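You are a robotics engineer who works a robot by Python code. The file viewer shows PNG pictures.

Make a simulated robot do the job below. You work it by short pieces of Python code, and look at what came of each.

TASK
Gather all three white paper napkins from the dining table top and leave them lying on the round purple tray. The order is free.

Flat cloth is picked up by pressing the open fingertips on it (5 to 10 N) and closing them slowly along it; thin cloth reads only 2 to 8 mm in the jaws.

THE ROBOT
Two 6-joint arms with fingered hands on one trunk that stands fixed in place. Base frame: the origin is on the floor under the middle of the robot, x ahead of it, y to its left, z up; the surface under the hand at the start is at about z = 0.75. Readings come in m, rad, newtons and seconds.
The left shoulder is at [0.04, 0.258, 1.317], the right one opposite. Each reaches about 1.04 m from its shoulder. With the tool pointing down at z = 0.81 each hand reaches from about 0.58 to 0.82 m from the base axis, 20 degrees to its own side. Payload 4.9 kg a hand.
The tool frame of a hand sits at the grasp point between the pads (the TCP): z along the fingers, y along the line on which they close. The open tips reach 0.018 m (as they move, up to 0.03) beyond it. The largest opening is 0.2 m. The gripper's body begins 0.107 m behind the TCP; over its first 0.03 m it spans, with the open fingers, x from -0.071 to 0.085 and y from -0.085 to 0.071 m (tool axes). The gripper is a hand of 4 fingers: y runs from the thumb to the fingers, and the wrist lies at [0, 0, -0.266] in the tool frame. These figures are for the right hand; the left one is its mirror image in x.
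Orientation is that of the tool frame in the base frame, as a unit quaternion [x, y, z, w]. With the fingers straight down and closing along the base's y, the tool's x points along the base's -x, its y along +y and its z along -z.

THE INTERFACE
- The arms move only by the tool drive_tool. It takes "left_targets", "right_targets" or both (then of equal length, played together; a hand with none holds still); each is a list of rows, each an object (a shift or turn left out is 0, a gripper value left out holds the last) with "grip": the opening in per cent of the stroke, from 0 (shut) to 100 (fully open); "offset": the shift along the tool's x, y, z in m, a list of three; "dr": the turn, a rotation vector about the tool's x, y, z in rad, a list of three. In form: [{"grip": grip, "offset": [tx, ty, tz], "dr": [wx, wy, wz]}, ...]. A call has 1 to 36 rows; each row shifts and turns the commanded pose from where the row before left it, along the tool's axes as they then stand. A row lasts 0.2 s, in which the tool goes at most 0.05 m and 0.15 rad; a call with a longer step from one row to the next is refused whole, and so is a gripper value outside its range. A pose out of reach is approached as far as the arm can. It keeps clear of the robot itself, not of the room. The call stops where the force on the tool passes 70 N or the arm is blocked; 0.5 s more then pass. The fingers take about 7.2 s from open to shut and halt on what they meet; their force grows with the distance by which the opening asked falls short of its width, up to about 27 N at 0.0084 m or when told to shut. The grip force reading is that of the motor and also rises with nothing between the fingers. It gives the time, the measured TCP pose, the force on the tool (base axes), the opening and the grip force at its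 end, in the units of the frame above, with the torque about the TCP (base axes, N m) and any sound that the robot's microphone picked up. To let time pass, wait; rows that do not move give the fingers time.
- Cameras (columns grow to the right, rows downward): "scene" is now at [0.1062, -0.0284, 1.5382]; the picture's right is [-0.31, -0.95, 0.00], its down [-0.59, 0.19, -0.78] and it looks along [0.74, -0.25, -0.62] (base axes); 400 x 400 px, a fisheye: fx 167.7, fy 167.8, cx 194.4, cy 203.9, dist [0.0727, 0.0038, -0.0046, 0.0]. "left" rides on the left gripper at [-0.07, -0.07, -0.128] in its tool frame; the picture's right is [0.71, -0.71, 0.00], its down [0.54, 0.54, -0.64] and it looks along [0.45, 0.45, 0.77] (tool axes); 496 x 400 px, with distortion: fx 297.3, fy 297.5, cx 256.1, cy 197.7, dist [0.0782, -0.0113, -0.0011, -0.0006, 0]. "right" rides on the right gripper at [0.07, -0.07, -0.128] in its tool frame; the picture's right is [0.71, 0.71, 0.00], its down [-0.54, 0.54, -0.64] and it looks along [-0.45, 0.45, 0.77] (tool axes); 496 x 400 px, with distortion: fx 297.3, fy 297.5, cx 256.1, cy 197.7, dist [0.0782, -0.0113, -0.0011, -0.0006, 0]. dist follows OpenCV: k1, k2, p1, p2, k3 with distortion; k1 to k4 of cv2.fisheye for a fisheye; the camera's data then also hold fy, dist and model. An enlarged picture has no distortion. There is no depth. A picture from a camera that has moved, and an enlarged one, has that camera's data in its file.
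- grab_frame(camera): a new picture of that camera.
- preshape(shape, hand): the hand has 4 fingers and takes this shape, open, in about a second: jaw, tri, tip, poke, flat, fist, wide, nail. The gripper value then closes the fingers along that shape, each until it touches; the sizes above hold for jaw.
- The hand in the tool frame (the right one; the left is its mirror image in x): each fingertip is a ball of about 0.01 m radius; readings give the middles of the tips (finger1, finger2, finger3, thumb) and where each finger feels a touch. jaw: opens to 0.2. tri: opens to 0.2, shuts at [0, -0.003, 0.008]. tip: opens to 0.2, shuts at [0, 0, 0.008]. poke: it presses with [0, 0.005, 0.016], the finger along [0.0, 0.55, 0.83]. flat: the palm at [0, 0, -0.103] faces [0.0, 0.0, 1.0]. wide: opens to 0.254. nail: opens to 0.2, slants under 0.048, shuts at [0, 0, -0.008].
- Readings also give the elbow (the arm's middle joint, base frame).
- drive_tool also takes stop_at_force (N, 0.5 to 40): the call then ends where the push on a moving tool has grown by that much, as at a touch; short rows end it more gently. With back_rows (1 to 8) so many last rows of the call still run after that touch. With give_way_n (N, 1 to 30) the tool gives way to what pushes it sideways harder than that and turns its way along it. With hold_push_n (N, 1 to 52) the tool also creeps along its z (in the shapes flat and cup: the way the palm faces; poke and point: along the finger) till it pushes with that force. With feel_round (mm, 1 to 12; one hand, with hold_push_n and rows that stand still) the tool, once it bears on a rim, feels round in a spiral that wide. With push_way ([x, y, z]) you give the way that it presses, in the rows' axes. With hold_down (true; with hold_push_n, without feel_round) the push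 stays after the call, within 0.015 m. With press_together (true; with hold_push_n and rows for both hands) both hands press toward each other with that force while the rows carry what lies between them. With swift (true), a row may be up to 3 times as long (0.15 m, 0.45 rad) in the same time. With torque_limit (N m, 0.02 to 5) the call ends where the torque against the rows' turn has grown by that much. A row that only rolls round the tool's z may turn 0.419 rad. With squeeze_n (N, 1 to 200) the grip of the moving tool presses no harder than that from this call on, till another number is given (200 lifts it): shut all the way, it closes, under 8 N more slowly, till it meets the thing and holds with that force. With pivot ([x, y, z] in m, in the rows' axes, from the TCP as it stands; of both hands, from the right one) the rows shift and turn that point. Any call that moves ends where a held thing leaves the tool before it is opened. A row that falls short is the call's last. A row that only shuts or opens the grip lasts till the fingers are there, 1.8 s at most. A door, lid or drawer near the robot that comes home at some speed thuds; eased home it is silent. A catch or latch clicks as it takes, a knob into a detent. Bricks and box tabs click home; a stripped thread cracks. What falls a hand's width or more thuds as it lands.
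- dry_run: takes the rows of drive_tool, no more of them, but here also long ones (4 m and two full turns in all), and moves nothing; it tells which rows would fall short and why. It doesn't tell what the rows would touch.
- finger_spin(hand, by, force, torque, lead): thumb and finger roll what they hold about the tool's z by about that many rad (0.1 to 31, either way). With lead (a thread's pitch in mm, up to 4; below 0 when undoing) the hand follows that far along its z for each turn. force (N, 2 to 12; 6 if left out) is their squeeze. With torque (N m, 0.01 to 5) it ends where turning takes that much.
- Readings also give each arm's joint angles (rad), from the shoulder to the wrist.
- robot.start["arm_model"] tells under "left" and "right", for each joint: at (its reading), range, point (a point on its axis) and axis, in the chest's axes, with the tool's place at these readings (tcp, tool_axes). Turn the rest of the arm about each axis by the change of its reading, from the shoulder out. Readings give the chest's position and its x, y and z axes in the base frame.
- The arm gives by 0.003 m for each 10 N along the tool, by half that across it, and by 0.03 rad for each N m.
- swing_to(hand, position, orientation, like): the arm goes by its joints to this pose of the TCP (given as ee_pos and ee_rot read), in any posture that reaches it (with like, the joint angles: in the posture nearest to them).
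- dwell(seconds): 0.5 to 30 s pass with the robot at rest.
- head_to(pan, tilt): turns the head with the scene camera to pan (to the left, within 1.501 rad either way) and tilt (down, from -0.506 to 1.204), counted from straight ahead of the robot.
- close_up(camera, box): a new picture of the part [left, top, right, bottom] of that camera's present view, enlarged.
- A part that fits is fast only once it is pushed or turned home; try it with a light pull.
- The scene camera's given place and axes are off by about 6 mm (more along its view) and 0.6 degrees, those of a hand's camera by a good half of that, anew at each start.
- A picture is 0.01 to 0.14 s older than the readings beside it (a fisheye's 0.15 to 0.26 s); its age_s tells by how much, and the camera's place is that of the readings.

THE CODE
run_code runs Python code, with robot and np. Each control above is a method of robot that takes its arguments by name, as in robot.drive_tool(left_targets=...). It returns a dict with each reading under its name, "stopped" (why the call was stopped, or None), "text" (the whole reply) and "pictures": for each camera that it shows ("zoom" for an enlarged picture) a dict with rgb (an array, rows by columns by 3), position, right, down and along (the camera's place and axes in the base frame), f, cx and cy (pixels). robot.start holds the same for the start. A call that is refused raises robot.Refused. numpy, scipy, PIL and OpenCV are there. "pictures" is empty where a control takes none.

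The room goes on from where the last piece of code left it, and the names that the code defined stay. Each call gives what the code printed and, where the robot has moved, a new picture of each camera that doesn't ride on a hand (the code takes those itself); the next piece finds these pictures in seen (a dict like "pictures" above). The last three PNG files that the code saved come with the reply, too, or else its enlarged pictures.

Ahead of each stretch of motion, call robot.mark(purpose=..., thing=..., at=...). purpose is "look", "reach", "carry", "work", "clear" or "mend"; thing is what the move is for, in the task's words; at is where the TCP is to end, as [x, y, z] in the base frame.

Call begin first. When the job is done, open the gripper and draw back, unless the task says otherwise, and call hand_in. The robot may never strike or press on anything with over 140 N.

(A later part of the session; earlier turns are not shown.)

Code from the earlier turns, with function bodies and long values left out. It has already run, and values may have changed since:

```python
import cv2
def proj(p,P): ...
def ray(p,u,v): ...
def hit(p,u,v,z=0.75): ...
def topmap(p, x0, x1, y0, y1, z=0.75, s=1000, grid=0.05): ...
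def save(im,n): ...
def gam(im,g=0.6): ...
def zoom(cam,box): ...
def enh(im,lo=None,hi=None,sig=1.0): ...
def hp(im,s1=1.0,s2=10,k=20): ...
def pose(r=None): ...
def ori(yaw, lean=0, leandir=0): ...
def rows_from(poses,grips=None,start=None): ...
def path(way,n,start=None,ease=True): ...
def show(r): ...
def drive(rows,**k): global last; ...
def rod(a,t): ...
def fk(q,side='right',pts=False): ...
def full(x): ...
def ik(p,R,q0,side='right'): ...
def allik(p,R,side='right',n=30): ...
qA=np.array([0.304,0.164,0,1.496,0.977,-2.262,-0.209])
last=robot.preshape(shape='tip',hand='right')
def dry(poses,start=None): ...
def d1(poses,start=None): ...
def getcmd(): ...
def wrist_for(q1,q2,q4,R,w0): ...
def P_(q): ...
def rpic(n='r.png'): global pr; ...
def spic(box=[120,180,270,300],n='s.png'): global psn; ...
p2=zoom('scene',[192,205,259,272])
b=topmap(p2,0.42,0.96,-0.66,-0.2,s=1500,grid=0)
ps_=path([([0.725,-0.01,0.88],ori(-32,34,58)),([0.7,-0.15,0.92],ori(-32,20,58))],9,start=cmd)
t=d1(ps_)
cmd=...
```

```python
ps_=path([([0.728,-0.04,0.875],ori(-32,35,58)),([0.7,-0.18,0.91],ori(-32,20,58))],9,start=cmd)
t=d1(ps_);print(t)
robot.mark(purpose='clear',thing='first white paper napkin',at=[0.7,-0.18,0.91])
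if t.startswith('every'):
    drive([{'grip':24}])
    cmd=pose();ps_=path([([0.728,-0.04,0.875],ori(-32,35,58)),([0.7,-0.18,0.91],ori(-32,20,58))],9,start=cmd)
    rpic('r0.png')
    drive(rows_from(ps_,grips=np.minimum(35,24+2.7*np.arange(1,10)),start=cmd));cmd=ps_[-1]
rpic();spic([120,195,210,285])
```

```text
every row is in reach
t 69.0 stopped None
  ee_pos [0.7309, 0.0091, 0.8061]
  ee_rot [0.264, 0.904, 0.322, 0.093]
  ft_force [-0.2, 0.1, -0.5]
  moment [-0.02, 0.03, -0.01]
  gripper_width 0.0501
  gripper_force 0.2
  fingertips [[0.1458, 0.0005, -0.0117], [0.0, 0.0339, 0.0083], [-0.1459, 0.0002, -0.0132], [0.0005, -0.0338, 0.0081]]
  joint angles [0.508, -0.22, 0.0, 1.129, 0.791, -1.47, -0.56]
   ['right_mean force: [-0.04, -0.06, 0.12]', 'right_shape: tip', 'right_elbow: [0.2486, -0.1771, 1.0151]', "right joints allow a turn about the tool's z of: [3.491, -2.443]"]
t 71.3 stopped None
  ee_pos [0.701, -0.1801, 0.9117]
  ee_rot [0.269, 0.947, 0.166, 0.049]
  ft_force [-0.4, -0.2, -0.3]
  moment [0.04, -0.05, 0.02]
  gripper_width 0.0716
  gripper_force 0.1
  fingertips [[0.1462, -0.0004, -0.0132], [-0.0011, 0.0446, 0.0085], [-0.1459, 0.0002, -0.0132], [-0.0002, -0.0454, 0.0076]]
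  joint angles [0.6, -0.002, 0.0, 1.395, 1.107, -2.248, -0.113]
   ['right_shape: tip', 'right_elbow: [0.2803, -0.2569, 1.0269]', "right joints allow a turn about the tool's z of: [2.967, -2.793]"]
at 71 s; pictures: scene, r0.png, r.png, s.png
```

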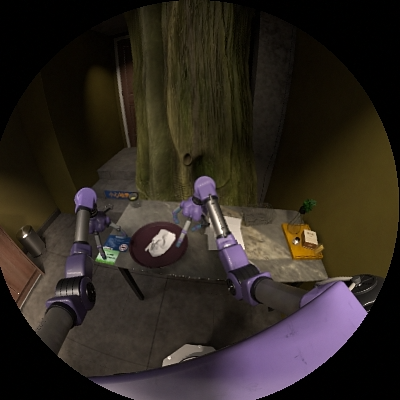

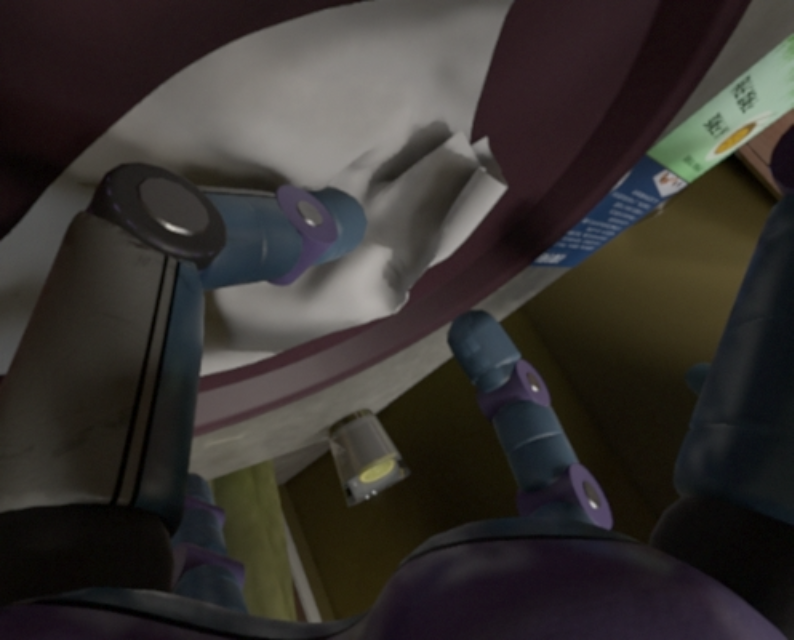

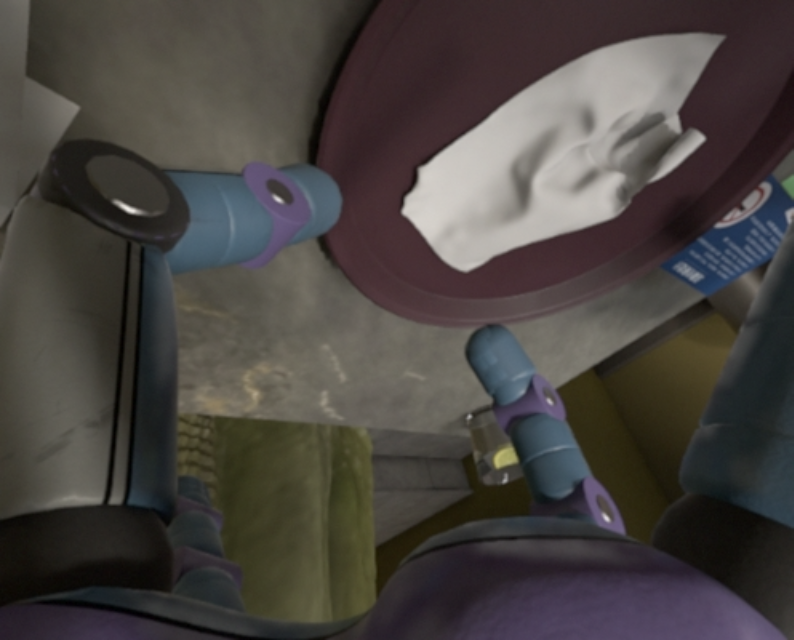

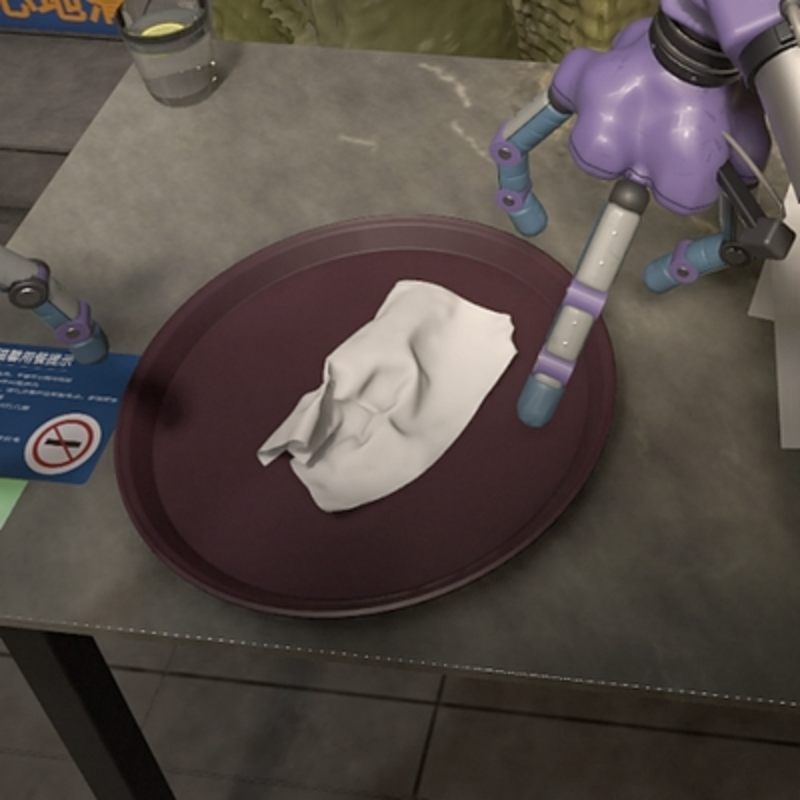

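```python
gB=np.array([0.652,-0.398,0.768]);RB=ori(-28)
robot.mark(purpose='reach',thing='second white paper napkin',at=gB.tolist())
cmd=pose()
ps_=path([(gB+[0.008,0.035,0.07],ori(-28,3,58)),(gB+[0,0,0.012],RB)],11,start=cmd)
t=d1(ps_);print(t)
if t.startswith('every'):
    drive(rows_from(ps_,start=cmd));cmd=ps_[-1]
    if np.linalg.norm(pose()[0]-cmd[0])<0.006:
        drive([{'offset':[0,0,0.003]}]*8,stop_at_force=3)
rpic()
```

```text
every row is in reach
t 73.9 stopped None
  ee_pos [0.6548, -0.3986, 0.7787]
  ee_rot [0.24, 0.971, 0.002, -0.003]
  ft_force [0.1, 0.3, 0.4]
  moment [0.02, 0.01, 0.01]
  gripper_width 0.0716
  gripper_force 0.1
  fingertips [[0.1462, -0.0004, -0.0132], [-0.0011, 0.0446, 0.0085], [-0.1459, 0.0002, -0.0132], [-0.0002, -0.0454, 0.0076]]
  joint angles [0.557, 0.248, 0.0, 1.126, 0.932, -2.096, -0.478]
   ['right_shape: tip', 'right_elbow: [0.2575, -0.3517, 1.0263]', "right joints allow a turn about the tool's z of: [3.491, -2.443]"]
t 75.3 stopped stopped in row 5 (right hand): the force on the tool changed by as much as was asked; the commanded pose now lies on the row's line, as far along as the tool got
  ee_pos [0.6541, -0.399, 0.7693]
  ee_rot [0.24, 0.971, 0.002, -0.003]
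  ft_force [-1.2, 0.0, 1.1]
  moment [0.03, 0.02, 0.0]
  gripper_width 0.0659
  gripper_force 7.0
  fingertips [[0.1397, -0.0001, -0.0086], [0.0, 0.0363, 0.0045], [-0.1408, 0.0001, -0.008], [-0.0001, -0.0381, 0.0058]]
  joint angles [0.555, 0.246, 0.0, 1.105, 0.909, -2.063, -0.501]
   ['right_shape: tip', 'right_elbow: [0.2588, -0.3486, 1.024]', "right joints allow a turn about the tool's z of: [3.491, -2.443]", "stopped in row 5 (right hand): the force on the tool changed by as much as was asked; the commanded pose now lies on the row's line, as far along as the tool got"]
at 75 s; pictures: scene, r.png
```

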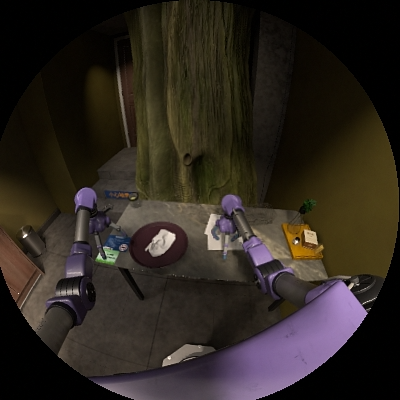

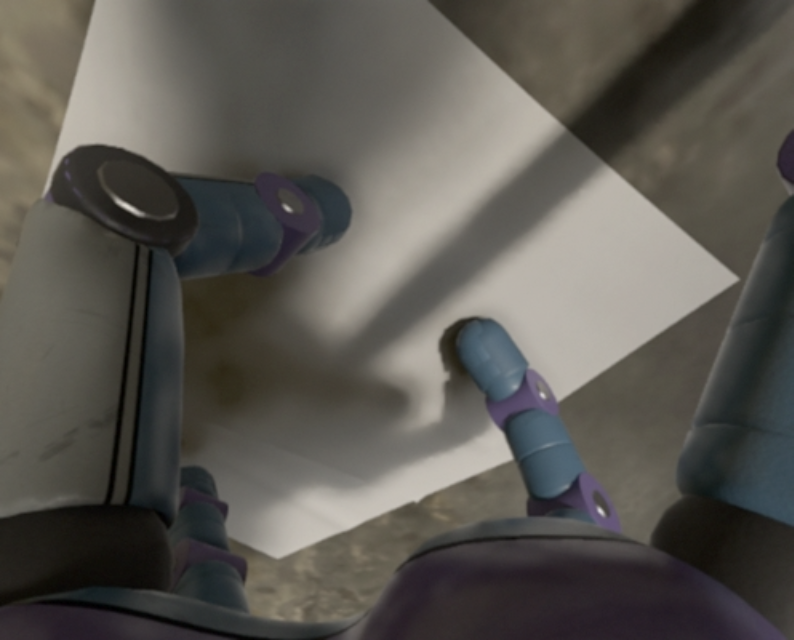

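```python
def pinch():
    g0=last['right_gripper_width']*500
    drive([{'offset':[0,0,0]}]*4+[{'grip':float(g)} for g in np.linspace(g0-2.5,0,13)]+[{'grip':0}],hold_push_n=7)
    for k in range(2):
        if last['stopped'] and 'held thing' in last['stopped'] and last['right_gripper_width']>0.025:
            g0=last['right_gripper_width']*500
            drive([{'grip':float(g)} for g in np.linspace(g0-2.5,0,max(2,int(g0/2.5)))]+[{'grip':0}],hold_push_n=6)
pinch();rpic()
```

```text
t 77.3 stopped stopped in row 5 (right hand): the held thing left the tool; the commanded pose is now the measured one
  ee_pos [0.6543, -0.3969, 0.7676]
  ee_rot [0.239, 0.971, 0.001, 0.001]
  ft_force [-0.4, 2.3, 7.0]
  moment [-0.03, 0.0, 0.02]
  gripper_width 0.0594
  gripper_force 0.1
  fingertips [[0.1433, 0.0002, -0.0121], [0.0, 0.0364, 0.0055], [-0.1463, 0.0002, -0.0128], [0.0, -0.0359, 0.0065]]
  joint angles [0.555, 0.244, 0.0, 1.101, 0.901, -2.053, -0.506]
   ['right_mean force: [-0.2, 0.28, 4.66]', 'right_shape: tip', 'right_elbow: [0.2597, -0.3492, 1.026]', "right joints allow a turn about the tool's z of: [3.491, -2.443]", 'stopped in row 5 (right hand): the held thing left the tool; the commanded pose is now the measured one']
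t 133.1 stopped None
  ee_pos [0.6533, -0.3986, 0.7687]
  ee_rot [0.239, 0.971, 0.002, 0.001]
  ft_force [0.6, -0.3, 5.8]
  moment [0.0, 0.02, 0.05]
  gripper_width 0.0625
  gripper_force 0.1
  fingertips [[0.1456, 0.0004, -0.0133], [0.0006, 0.0406, 0.0076], [-0.1463, 0.0002, -0.0128], [0.0003, -0.0395, 0.0072]]
  joint angles [0.553, 0.246, 0.0, 1.108, 0.908, -2.061, -0.501]
   ['right_mean force: [0.04, -0.02, 5.98]', 'right_shape: tip', 'right_touch: [-, -, -, [-0.0008, -0.0425, 0.0196]]', 'right_elbow: [0.2572, -0.3487, 1.0277]', "right joints allow a turn about the tool's z of: [3.491, -2.443]"]
at 133 s; pictures: scene, r.png
```

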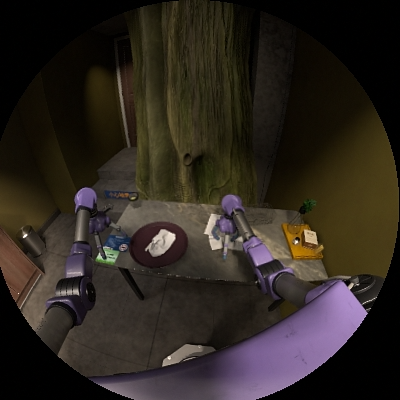

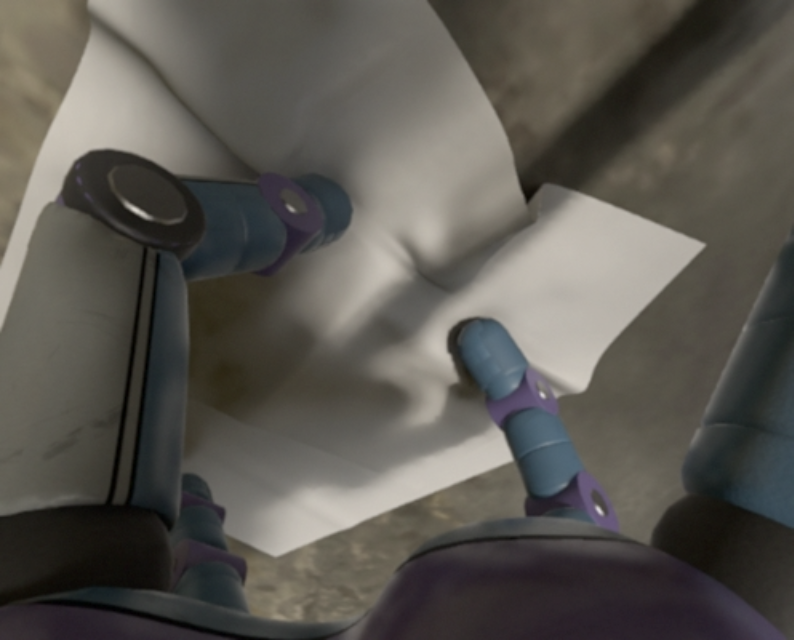

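```python
drive([{'grip':12},{'grip':0},{'grip':0}]);rpic()
```

```text
t 143.9 stopped None
  ee_pos [0.6531, -0.3984, 0.7687]
  ee_rot [0.239, 0.971, 0.001, -0.003]
  ft_force [-1.3, 0.4, 0.2]
  moment [0.03, -0.01, -0.01]
  gripper_width 0.0635
  gripper_force 0.1
  fingertips [[0.1456, 0.0004, -0.0133], [0.0006, 0.0406, 0.0076], [-0.1463, 0.0002, -0.0128], [0.0003, -0.0395, 0.0072]]
  joint angles [0.555, 0.244, 0.0, 1.105, 0.908, -2.063, -0.499]
   ['right_mean force: [0.04, 0.12, 1.18]', 'right_shape: tip', 'right_elbow: [0.2581, -0.3501, 1.026]', "right joints allow a turn about the tool's z of: [3.491, -2.443]"]
at 144 s; pictures: scene, r.png
```

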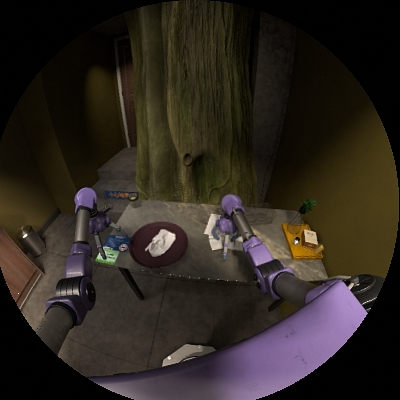

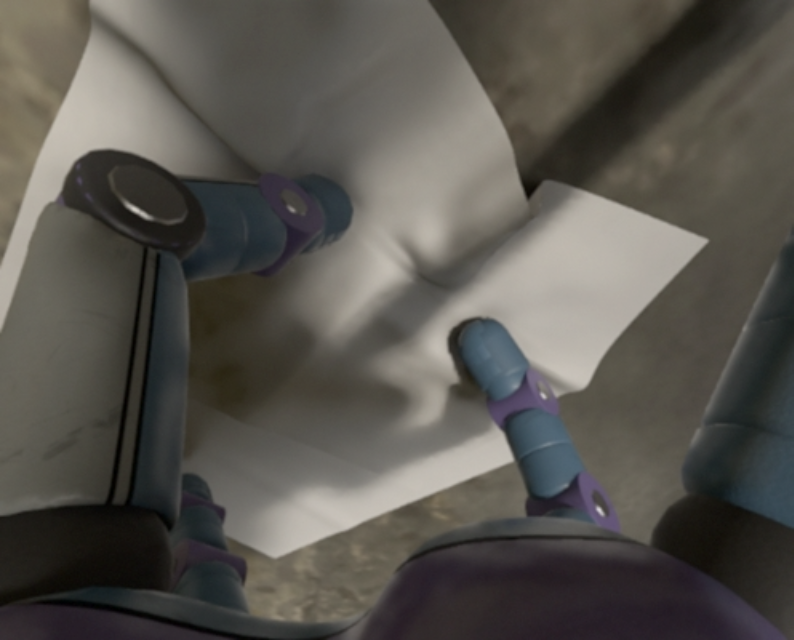

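```python
drive([{'offset':[0,0,-0.0005],'grip':0},{'offset':[0,0,-0.0005],'grip':0}]);rpic()
```

```text
t 144.8 stopped None
  ee_pos [0.653, -0.3981, 0.7689]
  ee_rot [0.239, 0.971, 0.003, 0.0]
  ft_force [0.3, 1.4, 5.6]
  moment [0.03, -0.02, -0.01]
  gripper_width 0.0606
  gripper_force 0.0
  fingertips [[0.1456, 0.0004, -0.0133], [-0.0002, 0.0401, 0.0081], [-0.1463, 0.0002, -0.0128], [0.0003, -0.0395, 0.0072]]
  joint angles [0.553, 0.246, 0.0, 1.11, 0.911, -2.061, -0.499]
   ['right_shape: tip', 'right_elbow: [0.2553, -0.3462, 1.0277]', "right joints allow a turn about the tool's z of: [3.491, -2.443]"]
at 145 s; pictures: scene, r.png
```

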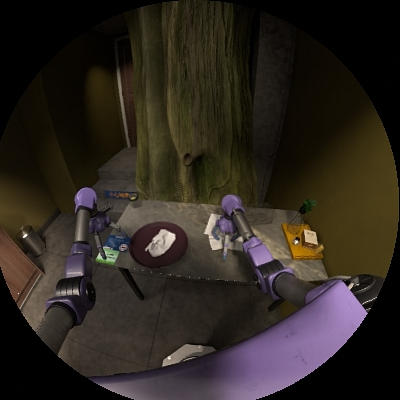

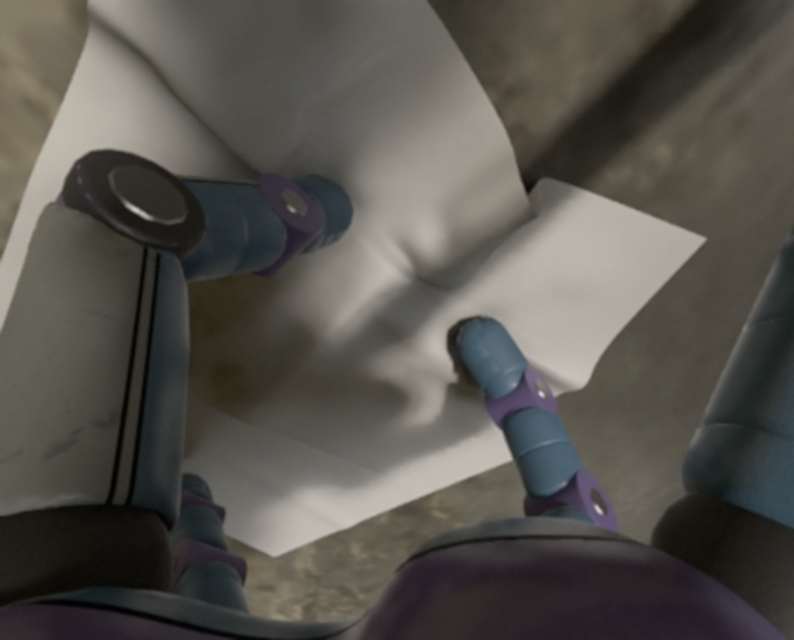

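```python
drive([{'offset':[0,0,-0.0006],'grip':0},{'offset':[0,0,-0.0006],'grip':0}]);rpic()
```

```text
t 145.3 stopped None
  ee_pos [0.6534, -0.3983, 0.7692]
  ee_rot [0.239, 0.971, 0.003, -0.001]
  ft_force [0.8, -0.2, 2.8]
  moment [-0.02, 0.02, 0.0]
  gripper_width 0.0595
  gripper_force 0.1
  fingertips [[0.1456, 0.0004, -0.0133], [-0.0002, 0.0401, 0.0081], [-0.1463, 0.0002, -0.0128], [0.0003, -0.0395, 0.0072]]
  joint angles [0.555, 0.246, 0.0, 1.107, 0.911, -2.063, -0.499]
   ['right_shape: tip', 'right_elbow: [0.2583, -0.3495, 1.0258]', "right joints allow a turn about the tool's z of: [3.491, -2.443]"]
at 145 s; pictures: scene, r.png
```

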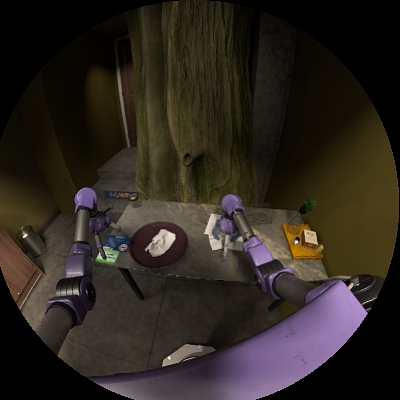

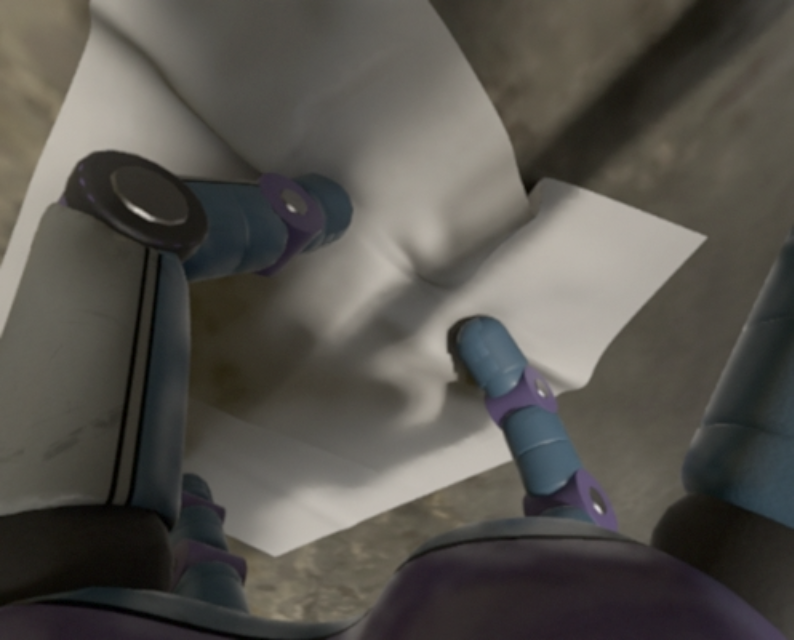

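```python
drive([{'offset':[0,0,-0.0005],'grip':0},{'grip':0}]);rpic()
```

```text
t 145.8 stopped None
  ee_pos [0.6533, -0.3984, 0.769]
  ee_rot [0.239, 0.971, 0.002, -0.002]
  ft_force [0.6, 0.7, 3.3]
  moment [-0.01, 0.02, -0.01]
  gripper_width 0.0602
  gripper_force 0.1
  fingertips [[0.1456, 0.0004, -0.0133], [-0.0002, 0.0401, 0.0081], [-0.1463, 0.0002, -0.0128], [0.0003, -0.0395, 0.0072]]
  joint angles [0.555, 0.244, 0.0, 1.107, 0.908, -2.065, -0.499]
   ['right_shape: tip', 'right_elbow: [0.2583, -0.3495, 1.0258]', "right joints allow a turn about the tool's z of: [3.491, -2.443]"]
at 146 s; pictures: scene, r.png
```

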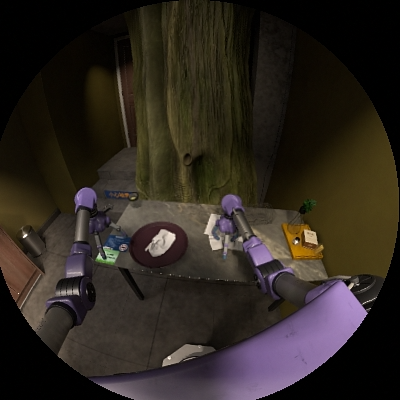

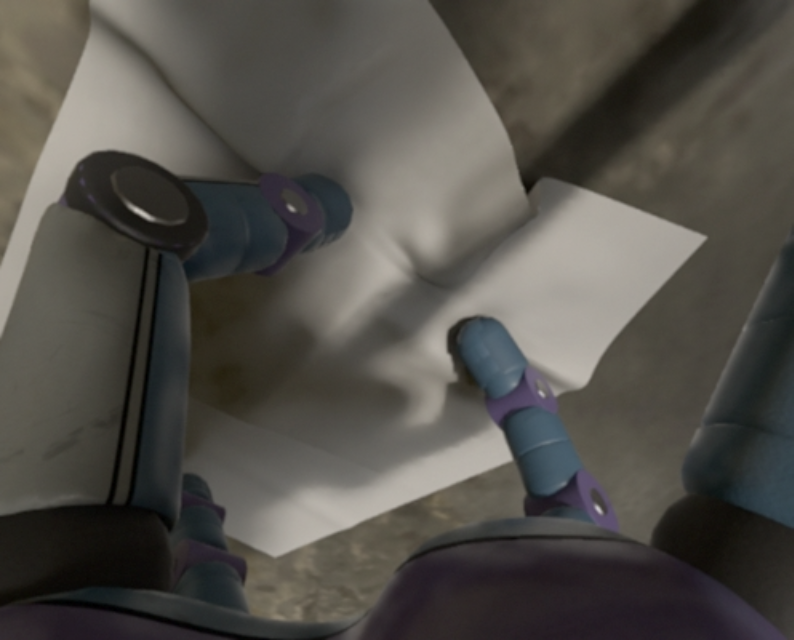

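```python
robot.mark(purpose='mend',thing='second white paper napkin',at=gB.tolist())
drive([{'grip':35}])
drive([{'grip':20}]);rpic()
```

```text
t 146.7 stopped None
  ee_pos [0.653, -0.3978, 0.7678]
  ee_rot [0.239, 0.971, 0.002, -0.003]
  ft_force [-0.3, -0.1, -0.2]
  moment [0.02, 0.01, -0.02]
  gripper_width 0.0732
  gripper_force 17.2
  fingertips [[0.1434, 0.0006, -0.0121], [-0.0001, 0.041, 0.0057], [-0.1448, 0.0005, -0.0114], [-0.0005, -0.0436, 0.0071]]
  joint angles [0.555, 0.244, 0.0, 1.105, 0.908, -2.061, -0.501]
   ['right_mean force: [-0.19, 0.16, 1.73]', 'right_shape: tip', 'right_elbow: [0.254, -0.3474, 1.026]', "right joints allow a turn about the tool's z of: [3.491, -2.443]"]
t 148.1 stopped None
  ee_pos [0.6536, -0.3976, 0.7685]
  ee_rot [0.239, 0.971, 0.002, -0.002]
  ft_force [-0.5, 0.9, -0.8]
  moment [-0.03, 0.0, -0.02]
  gripper_width 0.0254
  gripper_force 0.0
  fingertips [[0.1317, 0.0004, -0.002], [0.0004, 0.0081, -0.0025], [-0.1311, -0.0002, -0.0003], [0.0001, -0.0152, 0.0009]]
  joint angles [0.553, 0.246, 0.0, 1.108, 0.911, -2.065, -0.499]
   ['right_mean force: [0.0, -0.23, 0.29]', 'right_shape: tip', 'right_elbow: [0.254, -0.3474, 1.026]', "right joints allow a turn about the tool's z of: [3.491, -2.443]"]
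at 149 s; pictures: scene, r.png
```

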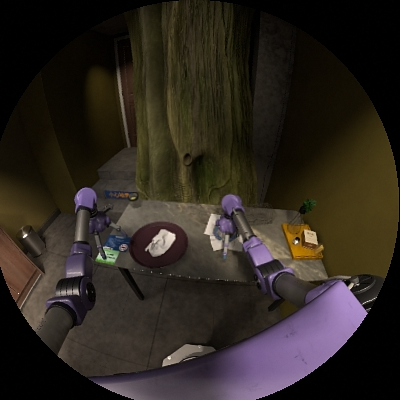

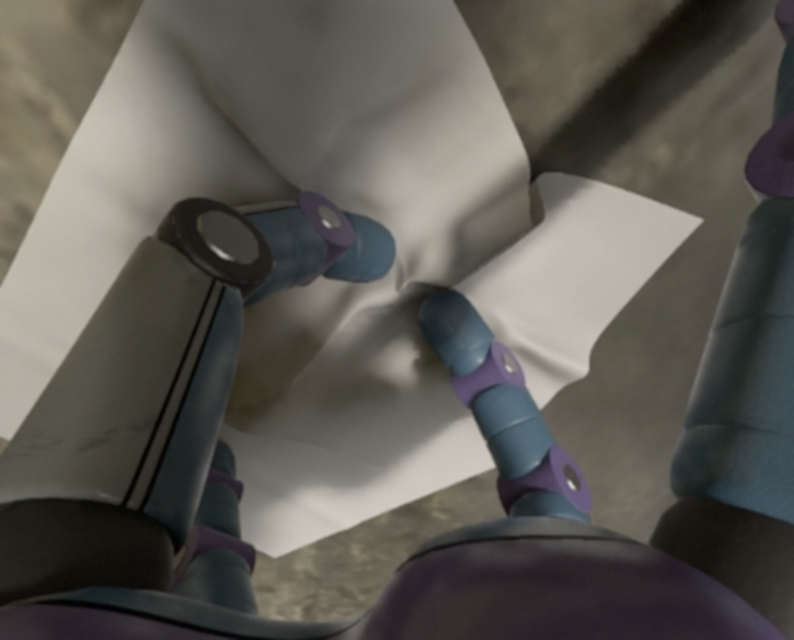

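```python
last=robot.dwell(seconds=0.5);show(last)
z=zoom('right',[170,80,370,280]);save(cv2.resize(gam(z['rgb'],0.7),None,fx=2,fy=2),'r.png')
```

```text
t 149.5 stopped None
  ee_pos [0.6536, -0.3976, 0.7689]
  ee_rot [0.239, 0.971, 0.002, -0.002]
  ft_force [0.3, 0.9, 0.6]
  moment [-0.04, 0.01, 0.01]
  gripper_width 0.0398
  gripper_force 0.1
  fingertips [[0.145, -0.0001, -0.013], [-0.0002, 0.0286, 0.0075], [-0.145, 0.0001, -0.0125], [0.0009, -0.0291, 0.0079]]
  joint angles [0.555, 0.244, 0.0, 1.108, 0.909, -2.066, -0.497]
   ['right_mean force: [0.31, 0.34, 0.63]', 'right_shape: tip', 'right_elbow: [0.254, -0.3474, 1.026]']
at 149 s; pictures: scene, r.png
```

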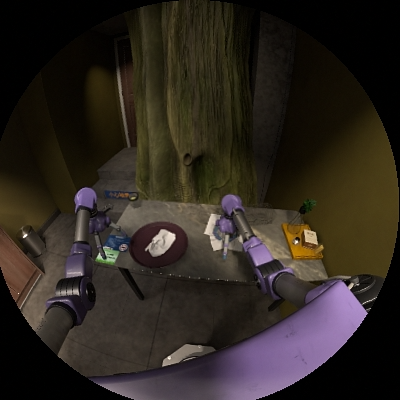

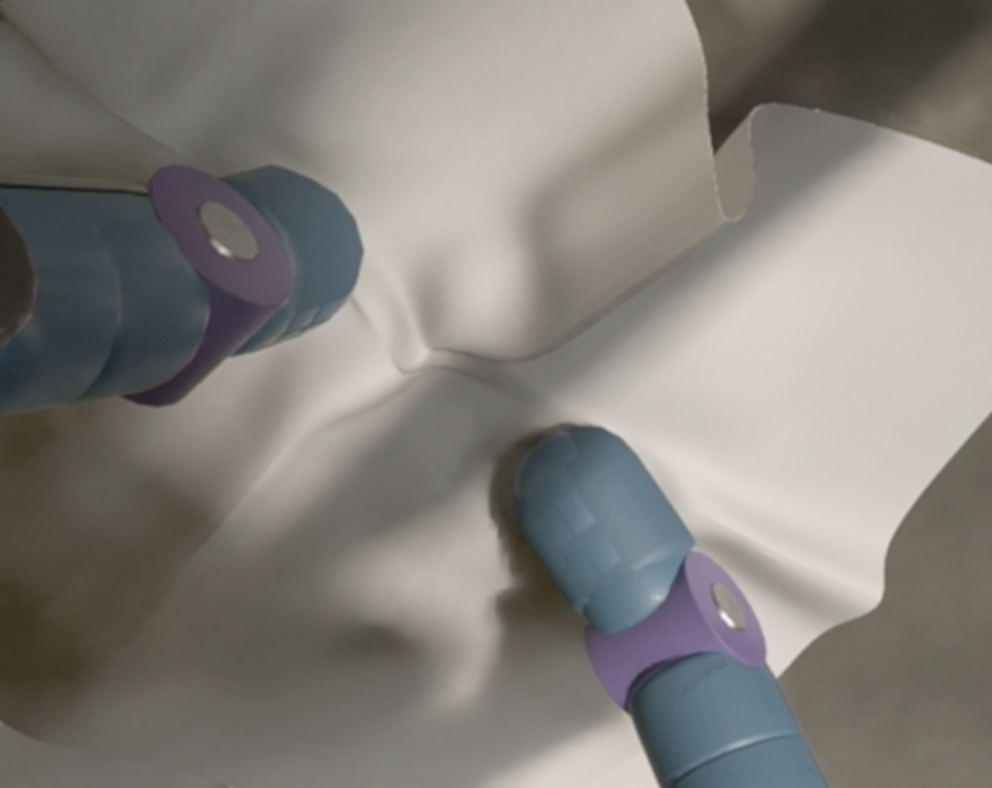

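```python
robot.mark(purpose='reach',thing='second white paper napkin',at=gB.tolist())
drive([{'grip':0}],hold_push_n=3)
z=zoom('right',[170,80,370,280]);save(cv2.resize(gam(z['rgb'],0.7),None,fx=2,fy=2),'r.png')
```

```text
t 152.0 stopped None
  ee_pos [0.6532, -0.3976, 0.7716]
  ee_rot [0.239, 0.971, 0.002, -0.001]
  ft_force [-1.0, -1.1, 4.2]
  moment [0.02, -0.08, -0.01]
  gripper_width 0.0002
  gripper_force 26.9
  fingertips [[0.1322, 0.0002, -0.0021], [0.0002, 0.01, 0.01], [-0.1307, 0.0001, -0.0012], [0.0002, -0.0082, 0.0098]]
  joint angles [0.553, 0.246, 0.0, 1.115, 0.915, -2.072, -0.494]
   ['right_shape: tip', 'right_elbow: [0.254, -0.3474, 1.026]', "right joints allow a turn about the tool's z of: [3.491, -2.443]"]
at 153 s; pictures: scene, r.png
```

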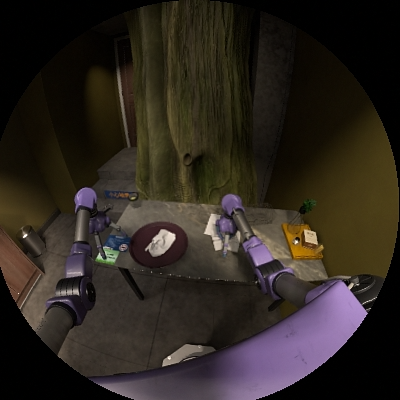

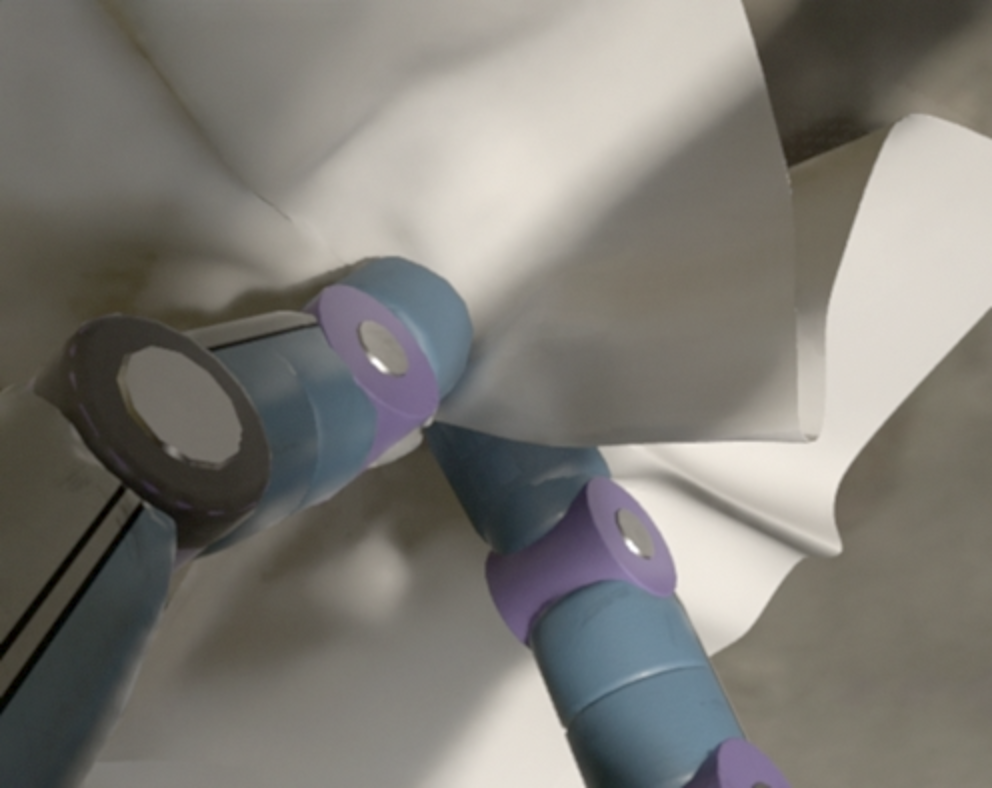

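```python
robot.mark(purpose='carry',thing='second white paper napkin',at=[0.71,-0.03,0.805])
cmd=pose()
ps_=path([(gB+[0.003,0,0.045],ori(-28,0,58)),([0.67,-0.365,0.95],ori(-30,12,50))],11,start=cmd)
t=d1(ps_);print(t)
if t.startswith('every'):
    drive(rows_from(ps_,start=cmd));cmd=ps_[-1]
rpic();spic()
```

```text
every row is in reach
t 156.2 stopped None
  ee_pos [0.6702, -0.3656, 0.9492]
  ee_rot [0.26, 0.96, 0.094, 0.046]
  ft_force [-0.3, 0.0, -0.5]
  moment [-0.01, 0.01, -0.02]
  gripper_width 0.0002
  gripper_force 26.8
  fingertips [[0.1151, 0.0004, 0.006], [0.0002, 0.01, 0.01], [-0.1294, -0.0007, 0.0001], [0.0002, -0.0082, 0.0098]]
  joint angles [0.616, 0.333, 0.0, 1.442, 1.468, -2.501, -0.031]
   ['right_shape: tip', 'right_elbow: [0.2703, -0.3799, 1.0453]', "right joints allow a turn about the tool's z of: [2.967, -2.967]"]
at 158 s; pictures: scene, r.png, s.png
```

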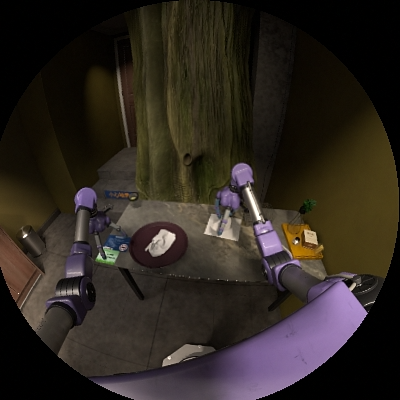

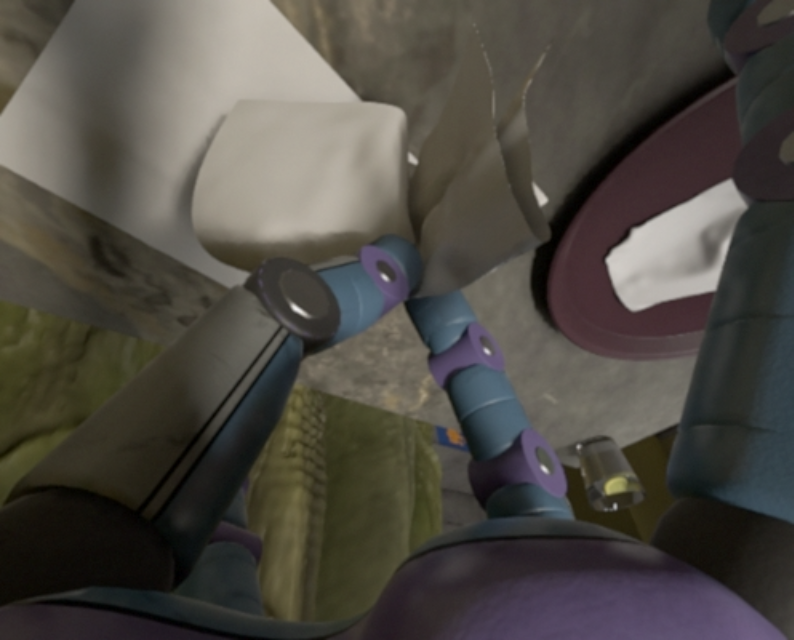

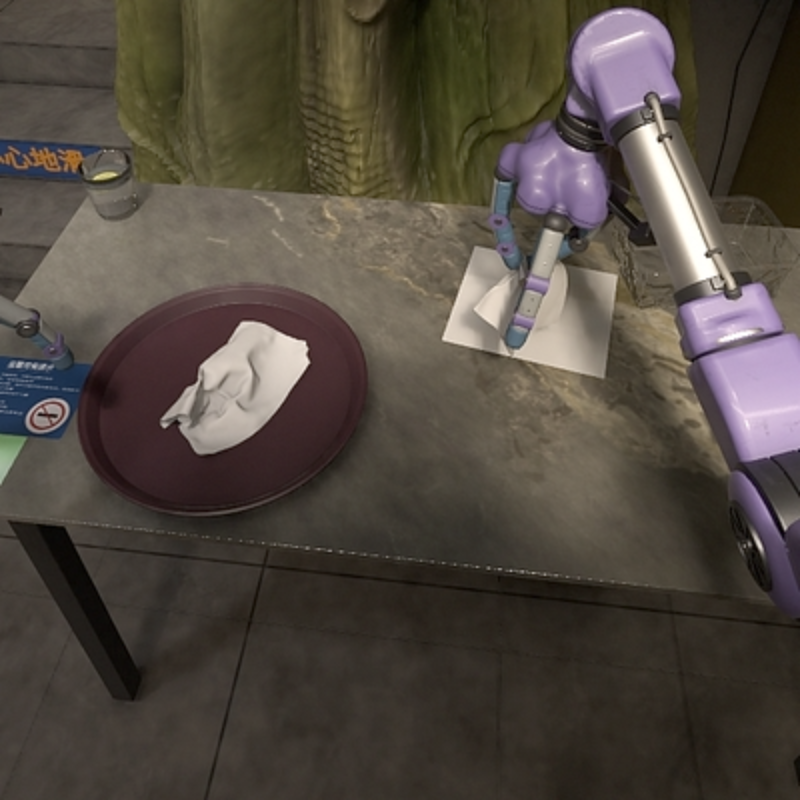

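```python
ps_=path([([0.70,-0.22,0.985],ori(-32,21,58)),([0.727,-0.085,0.965],ori(-32,28,58)),([0.727,-0.065,0.89],ori(-32,30,58)),([0.715,-0.035,0.812],ori(-32,34,58))],24,start=cmd)
t=d1(ps_);print(t)
if t.startswith('every'):
    drive(rows_from(ps_,start=cmd));cmd=ps_[-1]
rpic();spic([120,195,210,285])
p2=zoom('scene',[192,205,259,272]);save(topmap(p2,0.55,0.96,-0.7,-0.25,s=1500),'a.png')
```

```text
every row is in reach
t 166.9 stopped None
  ee_pos [0.7144, -0.0358, 0.8112]
  ee_rot [0.264, 0.92, 0.28, 0.079]
  ft_force [0.2, 0.8, -0.2]
  moment [-0.01, -0.03, 0.0]
  gripper_width 0.0002
  gripper_force 27.1
  fingertips [[0.1151, 0.0004, 0.006], [0.0006, 0.0109, 0.0102], [-0.1294, -0.0007, 0.0001], [0.0002, -0.0082, 0.0098]]
  joint angles [0.487, -0.18, 0.0, 1.22, 0.812, -1.635, -0.473]
   ['right_shape: tip', 'right_elbow: [0.2401, -0.1928, 1.0103]', "right joints allow a turn about the tool's z of: [3.491, -2.443]"]
at 169 s; pictures: scene, r.png, s.png, a.png
```

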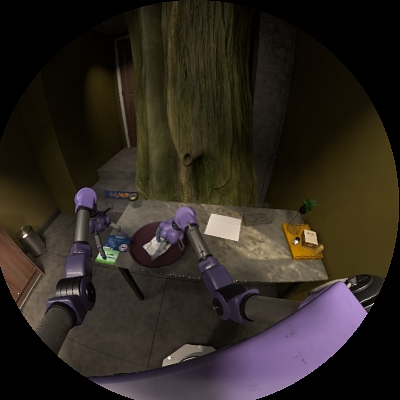

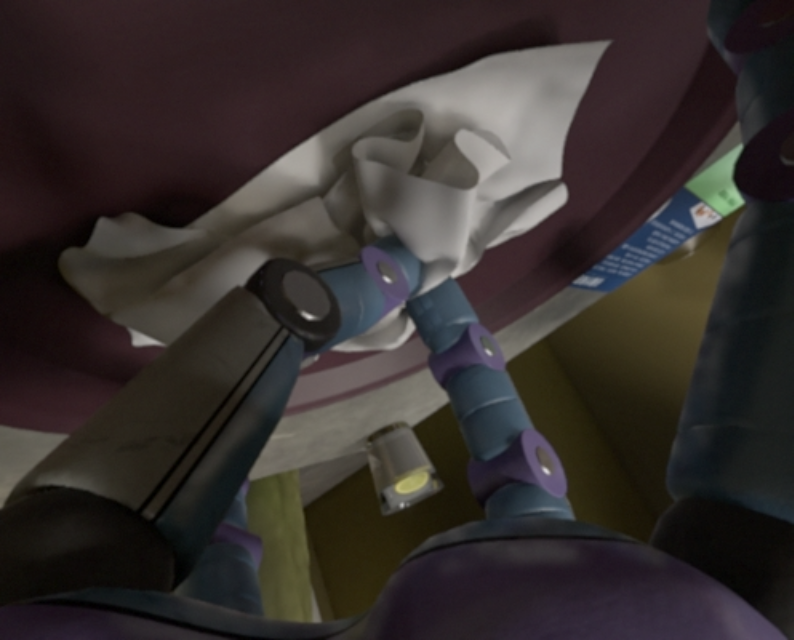

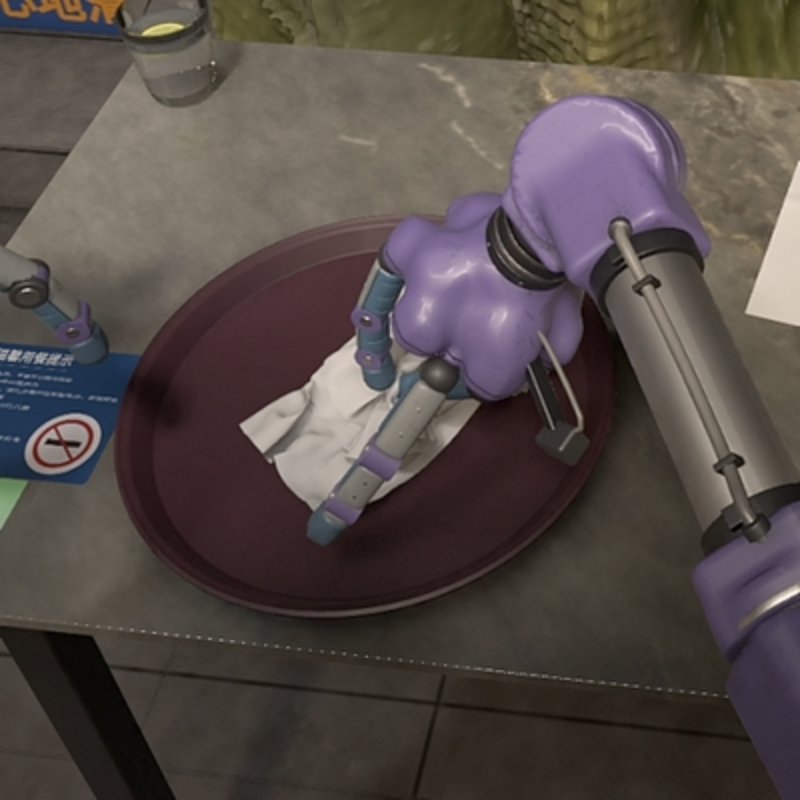

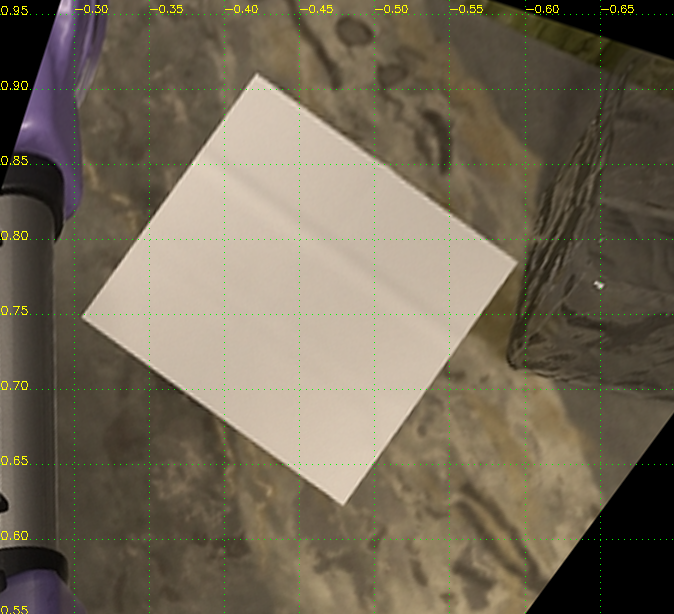

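```python
robot.mark(purpose='clear',thing='second white paper napkin',at=[0.715,-0.22,0.905])
way=[([0.712,-0.075,0.88],ori(-32,31,58)),([0.715,-0.22,0.905],ori(-32,18,58))]
t=d1(path(way,9,start=cmd));print(t)
if t.startswith('every'):
    drive([{'grip':24}])
    rpic('r0.png')
    ps_=path(way,9,start=cmd)
    drive(rows_from(ps_,grips=np.minimum(33,24+2.7*np.arange(1,10)),start=cmd));cmd=ps_[-1]
rpic();spic([120,195,210,285])
```

```text
every row is in reach
t 170.9 stopped None
  ee_pos [0.7144, -0.0356, 0.8113]
  ee_rot [0.264, 0.92, 0.28, 0.079]
  ft_force [0.0, 0.3, -0.3]
  moment [0.01, -0.04, 0.0]
  gripper_width 0.0477
  gripper_force 0.0
  fingertips [[0.1422, 0.0007, -0.011], [-0.0001, 0.0343, 0.008], [-0.1417, 0.0003, -0.0097], [-0.0002, -0.0335, 0.0071]]
  joint angles [0.487, -0.182, 0.0, 1.22, 0.812, -1.635, -0.473]
   ['right_mean force: [-0.14, 0.12, 0.09]', 'right_shape: tip', 'right_elbow: [0.2401, -0.1928, 1.0103]', "right joints allow a turn about the tool's z of: [3.491, -2.443]"]
t 173.2 stopped None
  ee_pos [0.7161, -0.2209, 0.9042]
  ee_rot [0.275, 0.949, 0.152, 0.042]
  ft_force [0.2, 0.4, 0.5]
  moment [0.0, -0.01, 0.01]
  gripper_width 0.0651
  gripper_force 0.1
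  fingertips [[0.1468, -0.0005, -0.0136], [-0.0004, 0.0425, 0.0094], [-0.1431, -0.0001, -0.0104], [0.0006, -0.0428, 0.0085]]
  joint angles [0.648, 0.065, 0.0, 1.3, 1.121, -2.22, -0.157]
   ['right_shape: tip', 'right_elbow: [0.2889, -0.2831, 1.0389]', "right joints allow a turn about the tool's z of: [3.142, -2.793]"]
at 173 s; pictures: scene, r0.png, r.png, s.png
```

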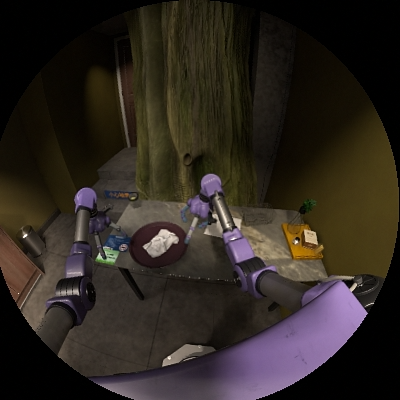

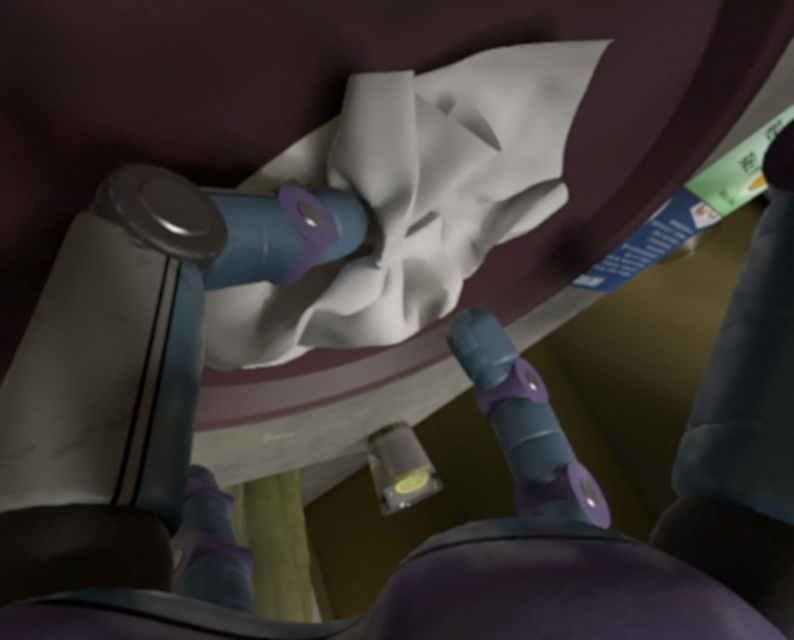

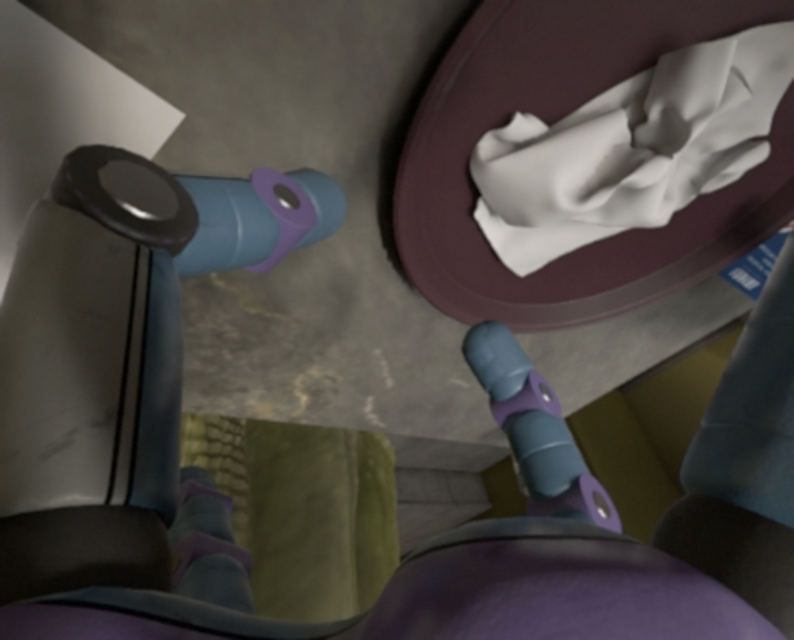

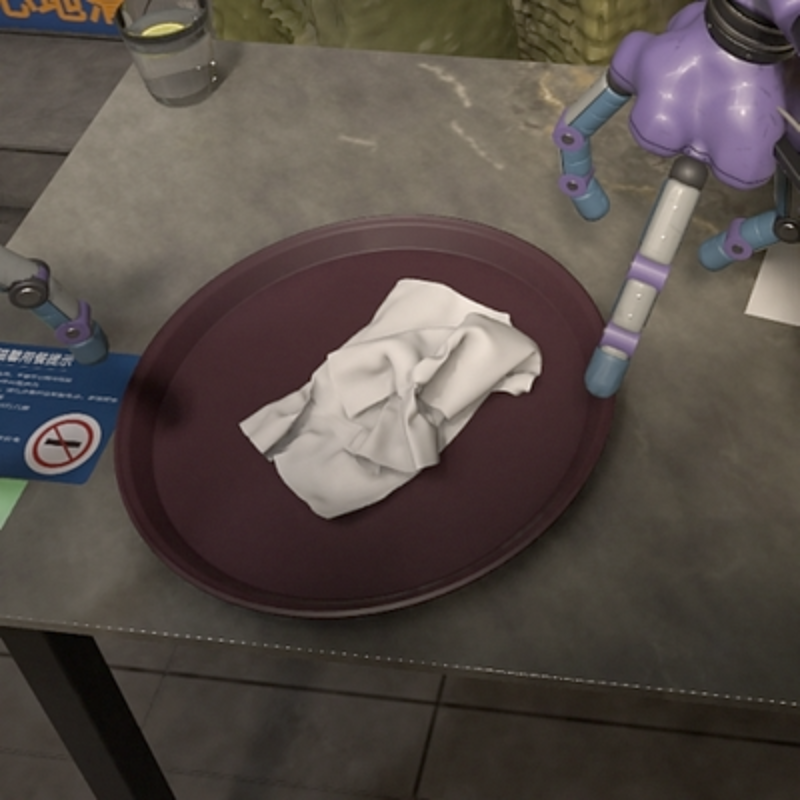

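```python
gC=np.array([0.724,-0.42,0.768]);RC=ori(-32)
robot.mark(purpose='reach',thing='third white paper napkin',at=gC.tolist())
cmd=pose()
ps_=path([(gC+[-0.002,0.03,0.07],ori(-32,3,58)),(gC+[0,0,0.012],RC)],11,start=cmd)
t=d1(ps_+[(gC-[0,0,0.005],RC)]);print(t)
if t.startswith('every'):
    drive(rows_from(ps_,start=cmd));cmd=ps_[-1]
    if np.linalg.norm(pose()[0]-cmd[0])<0.006:
        drive([{'offset':[0,0,0.0025]}]*8,stop_at_force=2.5)
rpic()
```

```text
every row is in reach
t 175.9 stopped None
  ee_pos [0.7241, -0.4205, 0.781]
  ee_rot [0.275, 0.961, -0.004, 0.001]
  ft_force [1.0, 0.3, 1.6]
  moment [-0.05, 0.02, 0.04]
  gripper_width 0.0651
  gripper_force 0.1
  fingertips [[0.1468, -0.0005, -0.0136], [-0.0004, 0.0425, 0.0094], [-0.146, 0.0005, -0.0133], [0.0006, -0.0428, 0.0085]]
  joint angles [0.855, 0.227, 0.0, 0.641, 0.716, -1.822, -0.621]
   ['right_shape: tip', 'right_elbow: [0.3334, -0.3432, 1.1043]', "right joints allow a turn about the tool's z of: [3.491, -2.269]"]
t 177.7 stopped stopped in row 6 (right hand): the force on the tool changed by as much as was asked; the commanded pose now lies on the row's line, as far along as the tool got
  ee_pos [0.7237, -0.4211, 0.7705]
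  ee_rot [0.275, 0.961, -0.003, 0.002]
  ft_force [-0.1, -0.2, 2.3]
  moment [0.08, -0.03, 0.0]
  gripper_width 0.0657
  gripper_force 0.1
  fingertips [[0.1468, -0.0005, -0.0136], [0.0003, 0.0437, 0.0076], [-0.146, 0.0005, -0.0133], [-0.0001, -0.0414, 0.0075]]
  joint angles [0.871, 0.223, 0.0, 0.586, 0.686, -1.766, -0.653]
   ['right_shape: tip', 'right_elbow: [0.3369, -0.3415, 1.109]', "right joints allow a turn about the tool's z of: [3.665, -2.269]", "stopped in row 6 (right hand): the force on the tool changed by as much as was asked; the commanded pose now lies on the row's line, as far along as the tool got"]
at 178 s; pictures: scene, r.png
```

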